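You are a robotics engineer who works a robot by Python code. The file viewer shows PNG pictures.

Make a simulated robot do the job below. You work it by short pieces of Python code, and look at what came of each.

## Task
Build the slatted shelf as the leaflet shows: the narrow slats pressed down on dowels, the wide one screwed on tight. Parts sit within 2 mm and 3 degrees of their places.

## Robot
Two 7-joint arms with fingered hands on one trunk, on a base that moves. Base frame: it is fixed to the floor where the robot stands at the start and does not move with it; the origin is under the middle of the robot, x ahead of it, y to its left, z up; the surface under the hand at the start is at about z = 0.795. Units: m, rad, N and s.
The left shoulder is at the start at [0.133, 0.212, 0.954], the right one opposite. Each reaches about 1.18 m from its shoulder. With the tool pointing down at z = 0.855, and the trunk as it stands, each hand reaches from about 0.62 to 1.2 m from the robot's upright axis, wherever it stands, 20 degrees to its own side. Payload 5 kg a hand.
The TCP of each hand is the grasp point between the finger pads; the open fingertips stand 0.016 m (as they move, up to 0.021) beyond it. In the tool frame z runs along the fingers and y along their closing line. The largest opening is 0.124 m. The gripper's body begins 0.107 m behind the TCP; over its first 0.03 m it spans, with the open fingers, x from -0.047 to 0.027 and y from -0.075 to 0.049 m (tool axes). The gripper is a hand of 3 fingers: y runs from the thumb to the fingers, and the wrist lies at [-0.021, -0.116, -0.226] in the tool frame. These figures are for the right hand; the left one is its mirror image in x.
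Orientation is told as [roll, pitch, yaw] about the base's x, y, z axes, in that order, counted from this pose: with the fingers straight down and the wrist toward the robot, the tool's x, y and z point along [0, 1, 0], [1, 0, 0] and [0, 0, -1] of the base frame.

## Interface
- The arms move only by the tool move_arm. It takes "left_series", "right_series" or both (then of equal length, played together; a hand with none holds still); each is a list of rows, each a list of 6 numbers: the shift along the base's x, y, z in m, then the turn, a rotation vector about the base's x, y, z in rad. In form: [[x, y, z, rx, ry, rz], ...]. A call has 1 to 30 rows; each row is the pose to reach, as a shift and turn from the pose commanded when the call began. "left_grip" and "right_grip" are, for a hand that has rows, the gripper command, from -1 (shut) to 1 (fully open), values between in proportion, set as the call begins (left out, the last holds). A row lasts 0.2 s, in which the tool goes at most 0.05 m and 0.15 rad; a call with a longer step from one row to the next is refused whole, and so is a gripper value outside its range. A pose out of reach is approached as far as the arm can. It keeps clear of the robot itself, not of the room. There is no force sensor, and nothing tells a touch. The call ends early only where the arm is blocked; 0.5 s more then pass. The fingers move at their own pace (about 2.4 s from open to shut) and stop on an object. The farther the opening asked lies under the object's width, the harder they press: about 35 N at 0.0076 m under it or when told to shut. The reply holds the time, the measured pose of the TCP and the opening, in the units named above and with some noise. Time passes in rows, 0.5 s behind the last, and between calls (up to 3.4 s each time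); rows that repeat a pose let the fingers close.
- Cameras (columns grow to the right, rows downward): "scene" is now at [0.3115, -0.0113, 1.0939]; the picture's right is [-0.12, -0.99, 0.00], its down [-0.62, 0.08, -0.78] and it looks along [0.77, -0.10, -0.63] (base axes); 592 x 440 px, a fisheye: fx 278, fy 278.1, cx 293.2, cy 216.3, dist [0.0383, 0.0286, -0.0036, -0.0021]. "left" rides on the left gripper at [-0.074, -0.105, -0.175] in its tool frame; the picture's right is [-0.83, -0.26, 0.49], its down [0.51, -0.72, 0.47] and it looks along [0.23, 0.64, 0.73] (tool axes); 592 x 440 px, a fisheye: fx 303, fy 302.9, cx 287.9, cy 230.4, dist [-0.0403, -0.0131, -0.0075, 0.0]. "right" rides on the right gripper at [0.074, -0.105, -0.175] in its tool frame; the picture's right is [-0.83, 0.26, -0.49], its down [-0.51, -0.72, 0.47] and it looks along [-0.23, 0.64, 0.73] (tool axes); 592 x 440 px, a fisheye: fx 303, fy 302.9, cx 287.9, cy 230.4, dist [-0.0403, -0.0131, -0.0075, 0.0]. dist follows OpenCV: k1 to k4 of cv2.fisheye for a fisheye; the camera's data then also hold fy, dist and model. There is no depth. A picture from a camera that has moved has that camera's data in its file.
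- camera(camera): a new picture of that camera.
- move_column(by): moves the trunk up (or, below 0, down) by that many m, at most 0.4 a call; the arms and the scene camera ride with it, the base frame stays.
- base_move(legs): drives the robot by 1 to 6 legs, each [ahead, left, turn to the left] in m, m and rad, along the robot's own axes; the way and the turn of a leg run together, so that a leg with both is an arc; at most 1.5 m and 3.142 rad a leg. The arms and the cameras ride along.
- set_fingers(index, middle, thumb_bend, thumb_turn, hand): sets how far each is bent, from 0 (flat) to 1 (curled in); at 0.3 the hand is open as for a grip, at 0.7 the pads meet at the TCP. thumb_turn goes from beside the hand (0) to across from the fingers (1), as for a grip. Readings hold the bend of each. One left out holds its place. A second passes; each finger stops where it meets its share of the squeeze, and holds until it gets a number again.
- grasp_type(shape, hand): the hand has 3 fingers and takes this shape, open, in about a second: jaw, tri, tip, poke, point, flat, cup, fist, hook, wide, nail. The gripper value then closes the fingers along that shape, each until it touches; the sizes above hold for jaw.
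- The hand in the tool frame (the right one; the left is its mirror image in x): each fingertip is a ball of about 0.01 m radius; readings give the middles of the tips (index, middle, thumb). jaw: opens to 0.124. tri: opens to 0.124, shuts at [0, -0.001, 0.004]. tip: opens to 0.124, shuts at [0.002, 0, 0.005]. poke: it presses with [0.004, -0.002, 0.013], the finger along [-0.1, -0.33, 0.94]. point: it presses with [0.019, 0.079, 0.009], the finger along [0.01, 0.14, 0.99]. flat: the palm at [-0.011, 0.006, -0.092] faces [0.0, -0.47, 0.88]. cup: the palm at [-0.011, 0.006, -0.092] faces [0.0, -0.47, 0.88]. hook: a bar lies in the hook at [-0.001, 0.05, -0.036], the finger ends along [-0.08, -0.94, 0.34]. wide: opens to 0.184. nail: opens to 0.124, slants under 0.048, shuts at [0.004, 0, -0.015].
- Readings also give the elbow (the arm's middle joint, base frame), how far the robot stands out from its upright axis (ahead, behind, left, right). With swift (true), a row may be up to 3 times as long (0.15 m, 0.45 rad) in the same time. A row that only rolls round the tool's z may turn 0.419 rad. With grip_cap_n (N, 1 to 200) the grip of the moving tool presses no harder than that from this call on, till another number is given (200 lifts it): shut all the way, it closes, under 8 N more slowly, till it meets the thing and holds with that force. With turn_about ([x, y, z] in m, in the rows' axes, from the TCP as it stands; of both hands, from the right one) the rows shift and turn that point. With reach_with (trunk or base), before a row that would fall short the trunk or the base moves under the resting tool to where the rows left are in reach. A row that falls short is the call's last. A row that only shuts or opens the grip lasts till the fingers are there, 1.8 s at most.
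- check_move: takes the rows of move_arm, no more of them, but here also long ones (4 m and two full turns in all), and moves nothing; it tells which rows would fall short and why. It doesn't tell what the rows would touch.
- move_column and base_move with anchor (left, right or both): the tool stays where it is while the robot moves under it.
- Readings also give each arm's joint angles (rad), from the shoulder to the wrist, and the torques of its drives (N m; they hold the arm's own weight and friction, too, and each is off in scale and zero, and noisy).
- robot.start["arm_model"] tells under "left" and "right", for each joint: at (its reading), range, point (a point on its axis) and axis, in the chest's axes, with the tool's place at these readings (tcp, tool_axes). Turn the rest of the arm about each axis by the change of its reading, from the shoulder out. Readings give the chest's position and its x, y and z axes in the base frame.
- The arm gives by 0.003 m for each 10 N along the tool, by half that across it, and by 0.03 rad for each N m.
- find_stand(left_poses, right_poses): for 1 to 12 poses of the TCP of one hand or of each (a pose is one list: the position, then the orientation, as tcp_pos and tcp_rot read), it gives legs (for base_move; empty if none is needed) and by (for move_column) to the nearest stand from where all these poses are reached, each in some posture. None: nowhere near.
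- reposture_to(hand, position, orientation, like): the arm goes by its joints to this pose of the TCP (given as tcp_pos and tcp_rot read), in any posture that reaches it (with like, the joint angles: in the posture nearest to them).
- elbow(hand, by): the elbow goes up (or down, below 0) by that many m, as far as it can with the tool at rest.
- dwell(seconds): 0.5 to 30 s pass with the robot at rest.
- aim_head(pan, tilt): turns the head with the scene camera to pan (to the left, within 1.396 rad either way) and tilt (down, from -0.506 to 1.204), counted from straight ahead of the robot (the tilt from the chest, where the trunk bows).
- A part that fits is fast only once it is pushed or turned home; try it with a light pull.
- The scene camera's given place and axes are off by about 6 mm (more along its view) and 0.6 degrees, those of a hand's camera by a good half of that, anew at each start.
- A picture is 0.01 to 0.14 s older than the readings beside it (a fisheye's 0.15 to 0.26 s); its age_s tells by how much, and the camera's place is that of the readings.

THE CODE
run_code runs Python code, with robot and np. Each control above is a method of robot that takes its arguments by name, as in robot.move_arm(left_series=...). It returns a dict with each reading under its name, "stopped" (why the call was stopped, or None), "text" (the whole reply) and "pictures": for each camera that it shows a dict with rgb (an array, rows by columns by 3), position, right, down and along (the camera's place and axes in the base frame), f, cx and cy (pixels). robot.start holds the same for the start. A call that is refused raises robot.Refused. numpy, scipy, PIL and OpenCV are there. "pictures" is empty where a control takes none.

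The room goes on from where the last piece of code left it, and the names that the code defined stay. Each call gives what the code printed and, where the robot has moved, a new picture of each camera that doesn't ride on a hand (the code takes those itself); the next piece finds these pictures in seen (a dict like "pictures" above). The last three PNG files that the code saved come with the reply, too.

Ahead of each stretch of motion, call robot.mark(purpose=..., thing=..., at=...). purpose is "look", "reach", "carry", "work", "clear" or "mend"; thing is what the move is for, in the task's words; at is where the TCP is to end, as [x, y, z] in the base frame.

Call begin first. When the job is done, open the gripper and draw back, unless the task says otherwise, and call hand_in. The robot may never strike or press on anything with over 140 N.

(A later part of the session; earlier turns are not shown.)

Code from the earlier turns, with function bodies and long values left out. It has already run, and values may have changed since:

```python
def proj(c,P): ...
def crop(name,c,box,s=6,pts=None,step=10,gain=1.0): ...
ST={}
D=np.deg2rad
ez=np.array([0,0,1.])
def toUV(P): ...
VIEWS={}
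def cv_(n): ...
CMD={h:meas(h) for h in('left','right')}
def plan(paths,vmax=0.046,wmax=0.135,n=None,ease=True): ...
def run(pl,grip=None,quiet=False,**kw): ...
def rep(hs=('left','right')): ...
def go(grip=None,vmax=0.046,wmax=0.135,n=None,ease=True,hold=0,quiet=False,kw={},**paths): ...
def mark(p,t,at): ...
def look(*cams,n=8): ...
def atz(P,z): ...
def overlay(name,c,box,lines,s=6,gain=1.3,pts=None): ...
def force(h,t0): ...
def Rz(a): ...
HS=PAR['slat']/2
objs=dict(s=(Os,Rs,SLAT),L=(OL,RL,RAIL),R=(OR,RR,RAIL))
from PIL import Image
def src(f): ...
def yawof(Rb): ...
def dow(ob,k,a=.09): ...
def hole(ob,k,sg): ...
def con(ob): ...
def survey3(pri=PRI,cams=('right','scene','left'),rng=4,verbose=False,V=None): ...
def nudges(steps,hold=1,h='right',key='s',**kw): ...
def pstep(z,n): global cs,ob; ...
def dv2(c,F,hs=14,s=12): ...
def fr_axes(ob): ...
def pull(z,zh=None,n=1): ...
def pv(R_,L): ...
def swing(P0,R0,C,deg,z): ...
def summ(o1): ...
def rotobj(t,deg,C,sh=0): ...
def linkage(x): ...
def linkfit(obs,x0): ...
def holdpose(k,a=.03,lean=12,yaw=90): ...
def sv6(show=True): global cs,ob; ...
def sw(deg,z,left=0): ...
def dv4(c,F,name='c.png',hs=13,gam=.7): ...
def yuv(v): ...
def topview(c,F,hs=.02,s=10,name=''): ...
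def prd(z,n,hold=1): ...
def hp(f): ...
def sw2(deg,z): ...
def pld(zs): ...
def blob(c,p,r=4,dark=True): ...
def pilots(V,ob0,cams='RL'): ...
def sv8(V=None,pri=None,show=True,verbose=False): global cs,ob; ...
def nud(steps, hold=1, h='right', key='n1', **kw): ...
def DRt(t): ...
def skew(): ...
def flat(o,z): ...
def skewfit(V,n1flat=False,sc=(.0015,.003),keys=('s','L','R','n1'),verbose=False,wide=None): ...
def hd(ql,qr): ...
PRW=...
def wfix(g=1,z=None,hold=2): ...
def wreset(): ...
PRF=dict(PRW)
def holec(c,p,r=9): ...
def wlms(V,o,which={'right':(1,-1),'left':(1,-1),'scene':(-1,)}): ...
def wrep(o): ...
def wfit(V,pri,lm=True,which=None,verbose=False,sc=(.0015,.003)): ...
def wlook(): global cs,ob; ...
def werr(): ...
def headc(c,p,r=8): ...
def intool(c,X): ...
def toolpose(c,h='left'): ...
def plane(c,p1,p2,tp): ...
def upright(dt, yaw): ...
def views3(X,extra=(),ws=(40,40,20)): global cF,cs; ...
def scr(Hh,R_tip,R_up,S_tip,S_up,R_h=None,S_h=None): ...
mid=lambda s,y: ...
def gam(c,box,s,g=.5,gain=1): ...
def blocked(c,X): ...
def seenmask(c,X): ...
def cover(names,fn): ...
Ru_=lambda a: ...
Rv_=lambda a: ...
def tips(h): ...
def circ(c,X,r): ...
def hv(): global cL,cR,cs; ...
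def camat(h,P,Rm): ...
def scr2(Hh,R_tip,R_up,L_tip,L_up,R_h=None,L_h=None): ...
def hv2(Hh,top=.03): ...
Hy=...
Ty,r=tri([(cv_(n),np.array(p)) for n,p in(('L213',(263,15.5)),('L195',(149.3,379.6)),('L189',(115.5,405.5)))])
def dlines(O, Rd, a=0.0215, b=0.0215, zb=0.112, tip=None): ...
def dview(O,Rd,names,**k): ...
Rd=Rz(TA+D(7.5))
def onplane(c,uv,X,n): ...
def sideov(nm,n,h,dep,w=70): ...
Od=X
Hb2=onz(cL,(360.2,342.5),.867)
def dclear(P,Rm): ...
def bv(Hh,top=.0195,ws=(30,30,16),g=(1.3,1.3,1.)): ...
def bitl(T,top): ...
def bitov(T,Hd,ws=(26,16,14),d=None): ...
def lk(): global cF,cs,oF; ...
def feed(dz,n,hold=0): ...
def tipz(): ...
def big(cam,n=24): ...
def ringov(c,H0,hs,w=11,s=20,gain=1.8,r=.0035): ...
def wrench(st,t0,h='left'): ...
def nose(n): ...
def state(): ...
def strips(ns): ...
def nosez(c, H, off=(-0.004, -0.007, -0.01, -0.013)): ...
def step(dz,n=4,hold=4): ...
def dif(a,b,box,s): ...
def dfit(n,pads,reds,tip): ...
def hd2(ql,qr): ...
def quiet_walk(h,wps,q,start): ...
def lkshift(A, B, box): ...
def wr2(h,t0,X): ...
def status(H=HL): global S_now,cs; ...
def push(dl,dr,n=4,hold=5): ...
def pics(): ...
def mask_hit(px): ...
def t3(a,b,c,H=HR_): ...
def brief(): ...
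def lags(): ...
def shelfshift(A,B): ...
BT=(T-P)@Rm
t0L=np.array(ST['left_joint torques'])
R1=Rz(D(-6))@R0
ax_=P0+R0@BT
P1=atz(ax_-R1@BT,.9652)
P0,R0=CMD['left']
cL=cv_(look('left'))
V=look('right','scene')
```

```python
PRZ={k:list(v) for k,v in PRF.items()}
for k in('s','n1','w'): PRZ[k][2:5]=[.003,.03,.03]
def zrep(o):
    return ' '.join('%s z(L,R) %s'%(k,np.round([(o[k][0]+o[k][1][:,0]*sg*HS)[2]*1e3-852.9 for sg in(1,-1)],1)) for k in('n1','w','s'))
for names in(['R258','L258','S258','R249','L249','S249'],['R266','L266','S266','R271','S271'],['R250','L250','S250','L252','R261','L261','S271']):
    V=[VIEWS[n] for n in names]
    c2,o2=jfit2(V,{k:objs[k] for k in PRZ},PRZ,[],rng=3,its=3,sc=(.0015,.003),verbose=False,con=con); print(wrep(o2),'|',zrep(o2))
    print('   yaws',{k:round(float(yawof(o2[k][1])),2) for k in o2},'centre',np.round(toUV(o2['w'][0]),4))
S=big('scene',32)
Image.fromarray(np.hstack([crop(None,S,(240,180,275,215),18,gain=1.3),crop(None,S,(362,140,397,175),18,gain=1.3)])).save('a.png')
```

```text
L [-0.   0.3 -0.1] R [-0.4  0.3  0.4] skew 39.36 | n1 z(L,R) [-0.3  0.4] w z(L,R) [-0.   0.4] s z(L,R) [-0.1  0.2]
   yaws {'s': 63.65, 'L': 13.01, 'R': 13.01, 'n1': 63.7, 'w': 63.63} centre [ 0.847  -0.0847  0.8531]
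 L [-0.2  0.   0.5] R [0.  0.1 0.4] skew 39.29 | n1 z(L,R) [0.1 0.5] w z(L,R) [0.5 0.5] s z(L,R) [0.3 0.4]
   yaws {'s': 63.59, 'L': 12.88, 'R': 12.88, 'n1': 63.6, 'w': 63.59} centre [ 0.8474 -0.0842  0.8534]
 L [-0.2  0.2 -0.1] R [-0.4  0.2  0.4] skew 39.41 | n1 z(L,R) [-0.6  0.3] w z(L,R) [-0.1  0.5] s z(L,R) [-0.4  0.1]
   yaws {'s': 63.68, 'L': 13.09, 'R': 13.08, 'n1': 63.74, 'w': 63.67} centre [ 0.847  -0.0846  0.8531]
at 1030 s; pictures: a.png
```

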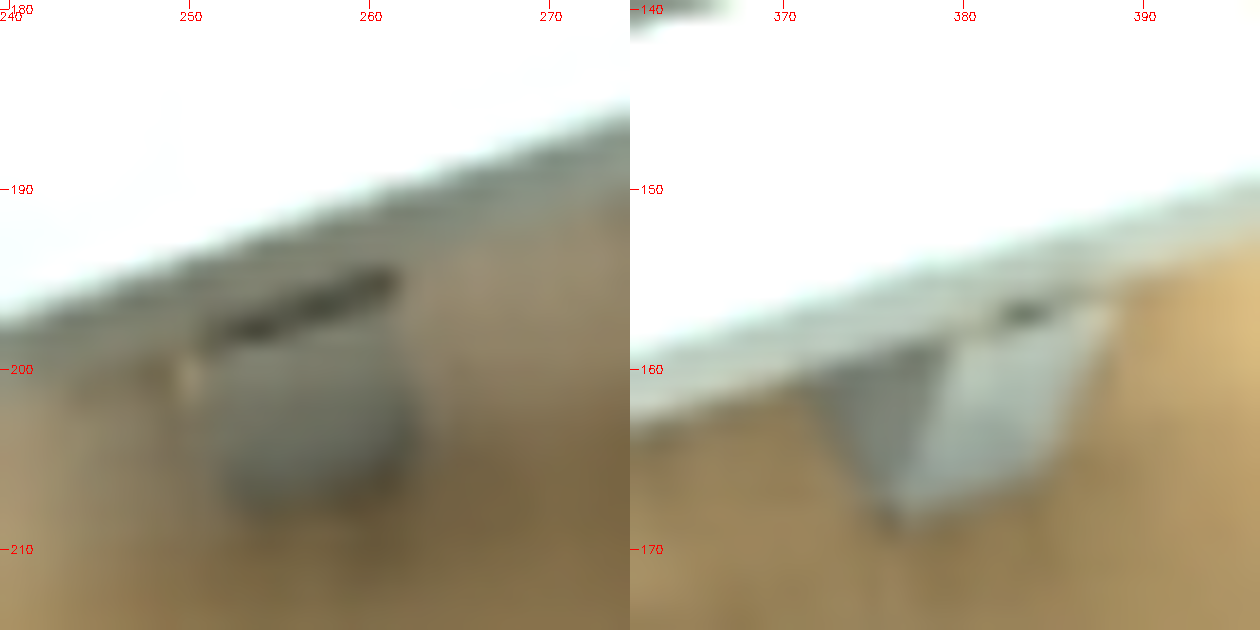

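```python
import inspect
PL,RL=CMD['left']; PR,RR=CMD['right']
tl=PL+np.array([-0.02,0,0.04]); tr=PR-RR[:,2]*0.04+np.array([0,0,0.03])
print(toUV(tl),toUV(tr))
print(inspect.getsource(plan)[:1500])
```

```text
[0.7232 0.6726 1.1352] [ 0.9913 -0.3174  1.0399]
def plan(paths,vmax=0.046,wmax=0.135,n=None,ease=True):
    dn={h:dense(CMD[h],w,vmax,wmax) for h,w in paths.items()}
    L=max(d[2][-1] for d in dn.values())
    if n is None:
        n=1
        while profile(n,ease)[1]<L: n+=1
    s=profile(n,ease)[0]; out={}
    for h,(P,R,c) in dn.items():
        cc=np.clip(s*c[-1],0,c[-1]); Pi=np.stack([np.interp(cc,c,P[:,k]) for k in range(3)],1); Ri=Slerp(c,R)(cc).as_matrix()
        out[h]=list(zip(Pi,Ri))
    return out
at 1030 s; pictures: none, as the robot has not moved
```

```python
mark('clear','shelf',tr)
r=go(left=[(tl,RL)],right=[(tr,RR)],grip={'left':1,'right':1},n=5)
rep()
```

```text
left t 1031.4 uv [0.7216 0.6727 1.1356] rpy [  0.52   0.17 -34.49] err mm [-1.7  0.1  0.4] mrad [-1.2 -0.8  0.1] w 0.1213 
   q [ 2.199  1.637 -1.347  1.773  1.747 -1.269 -0.194] elbow uv [0.197  0.6921 1.2173] tq [21.93 -6.73 26.91 -1.06  0.65  1.27  0.32]
right t 1031.4 uv [ 0.9903 -0.3181  1.0403] rpy [59.87  0.   13.01] err mm [-1.  -0.7  0.4] mrad [-1.8 -1.3  0.1] w 0.1175 
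   q [ 1.798  1.15  -1.3    1.227  2.613 -1.293 -0.25 ] elbow uv [ 0.576  -0.6005  1.1508] tq [26.04 10.06 13.88  2.35  2.19  0.4  -0.02]
left t 1031.4 uv [0.7216 0.6727 1.1356] rpy [  0.52   0.17 -34.49] err mm [-1.7  0.1  0.4] mrad [-1.2 -0.8  0.1] w 0.1213 
   q [ 2.199  1.637 -1.347  1.773  1.747 -1.269 -0.194] elbow uv [0.197  0.6921 1.2173] tq [21.93 -6.73 26.91 -1.06  0.65  1.27  0.32]
right t 1031.4 uv [ 0.9903 -0.3181  1.0403] rpy [59.87  0.   13.01] err mm [-1.  -0.7  0.4] mrad [-1.8 -1.3  0.1] w 0.1175 
   q [ 1.798  1.15  -1.3    1.227  2.613 -1.293 -0.25 ] elbow uv [ 0.576  -0.6005  1.1508] tq [26.04 10.06 13.88  2.35  2.19  0.4  -0.02]
at 1031 s; pictures: scene
```

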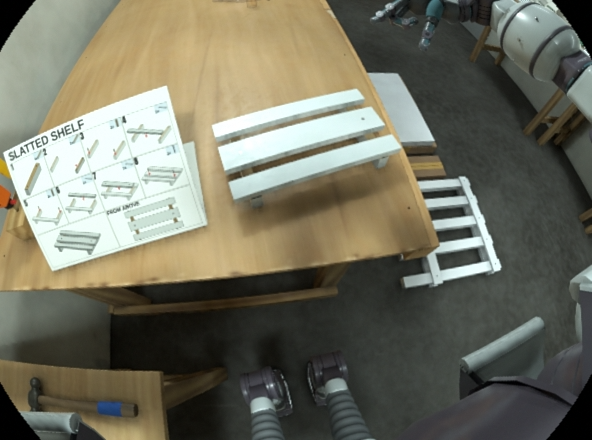

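```python
from PIL import Image
a=robot.camera(camera='scene')['pictures']['scene']['rgb']
s=robot.start['pictures']['scene']['rgb']
Image.fromarray(np.asarray(s).astype(np.uint8)).resize((1184,880),Image.LANCZOS).save('/tmp/f_start.png')
Image.fromarray(np.asarray(a).astype(np.uint8)).crop((190,60,430,230)).resize((1200,850),Image.LANCZOS).save('/tmp/f_end.png')
l=robot.camera(camera='left')['pictures']['left']['rgb']; rr=robot.camera(camera='right')['pictures']['right']['rgb']
Image.fromarray(np.hstack([l,rr]).astype(np.uint8)).resize((1776,660),Image.LANCZOS).save('/tmp/f_hands.png')
```

```text
at 1035 s; pictures: f_start.png, f_end.png, f_hands.png
```

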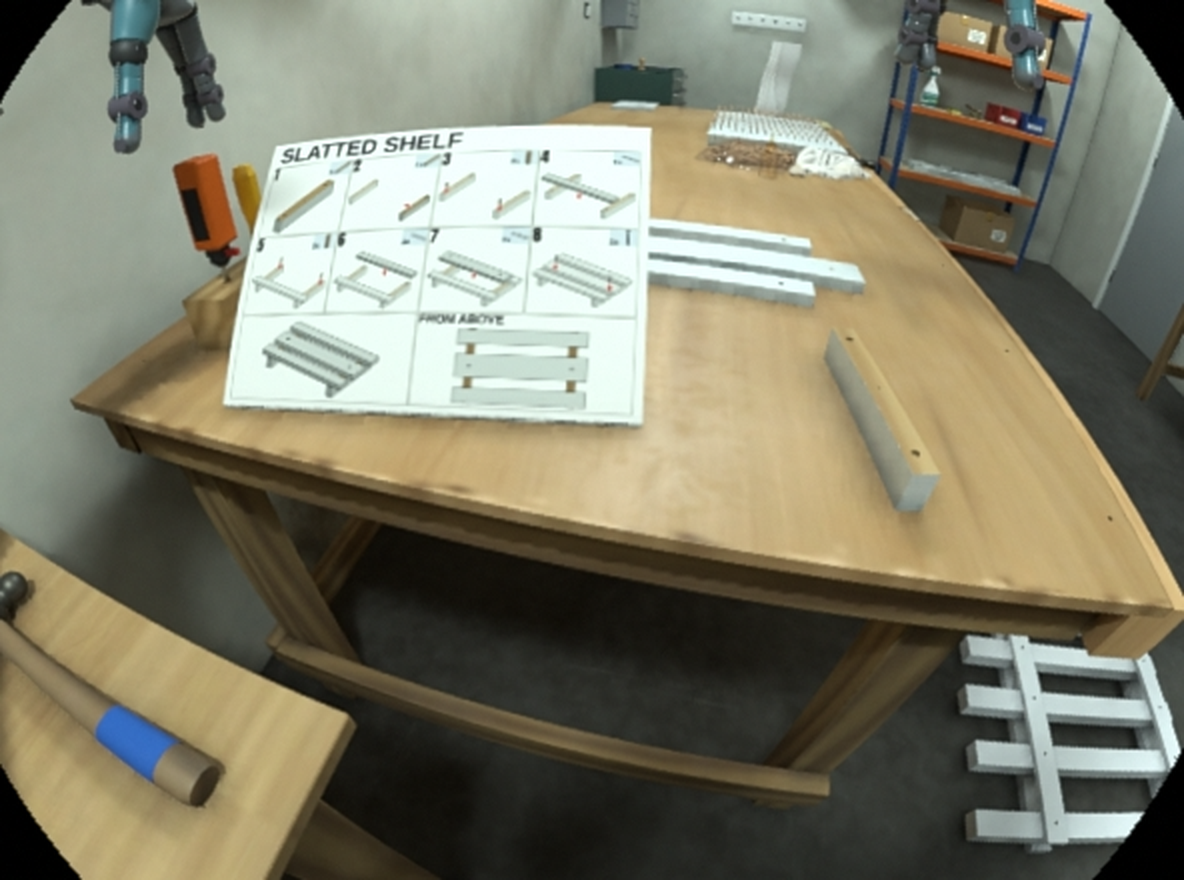

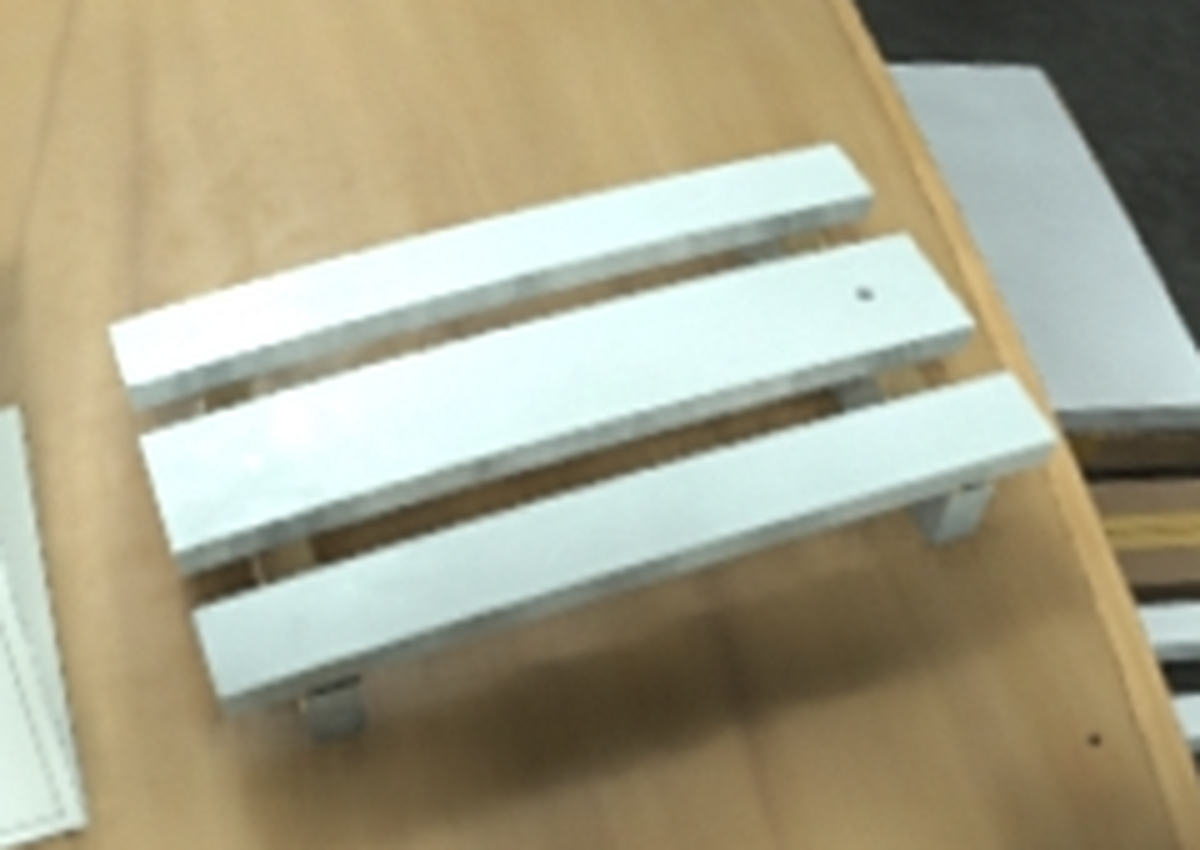

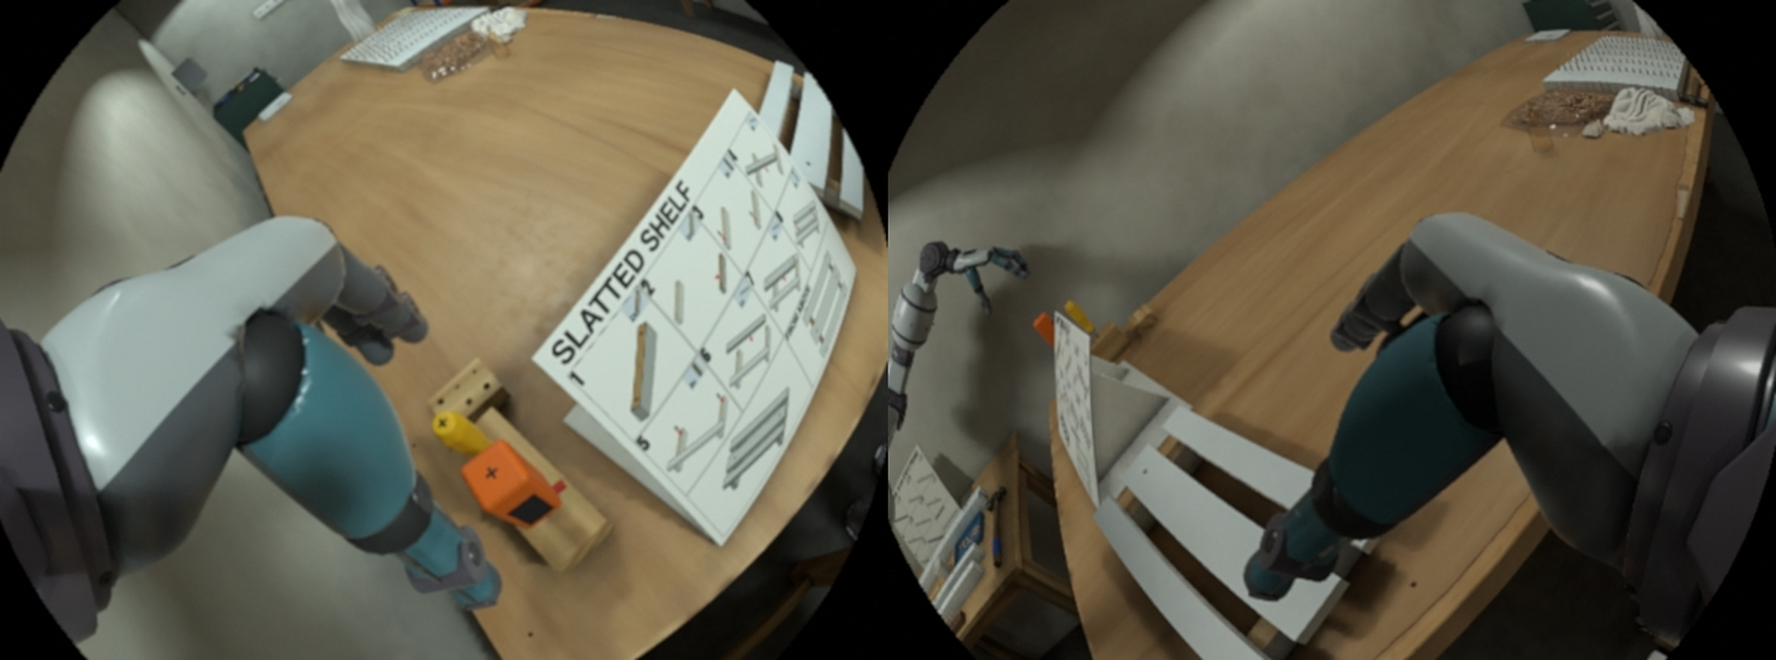

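Request:
hand_in()

```text
Handed in.
```

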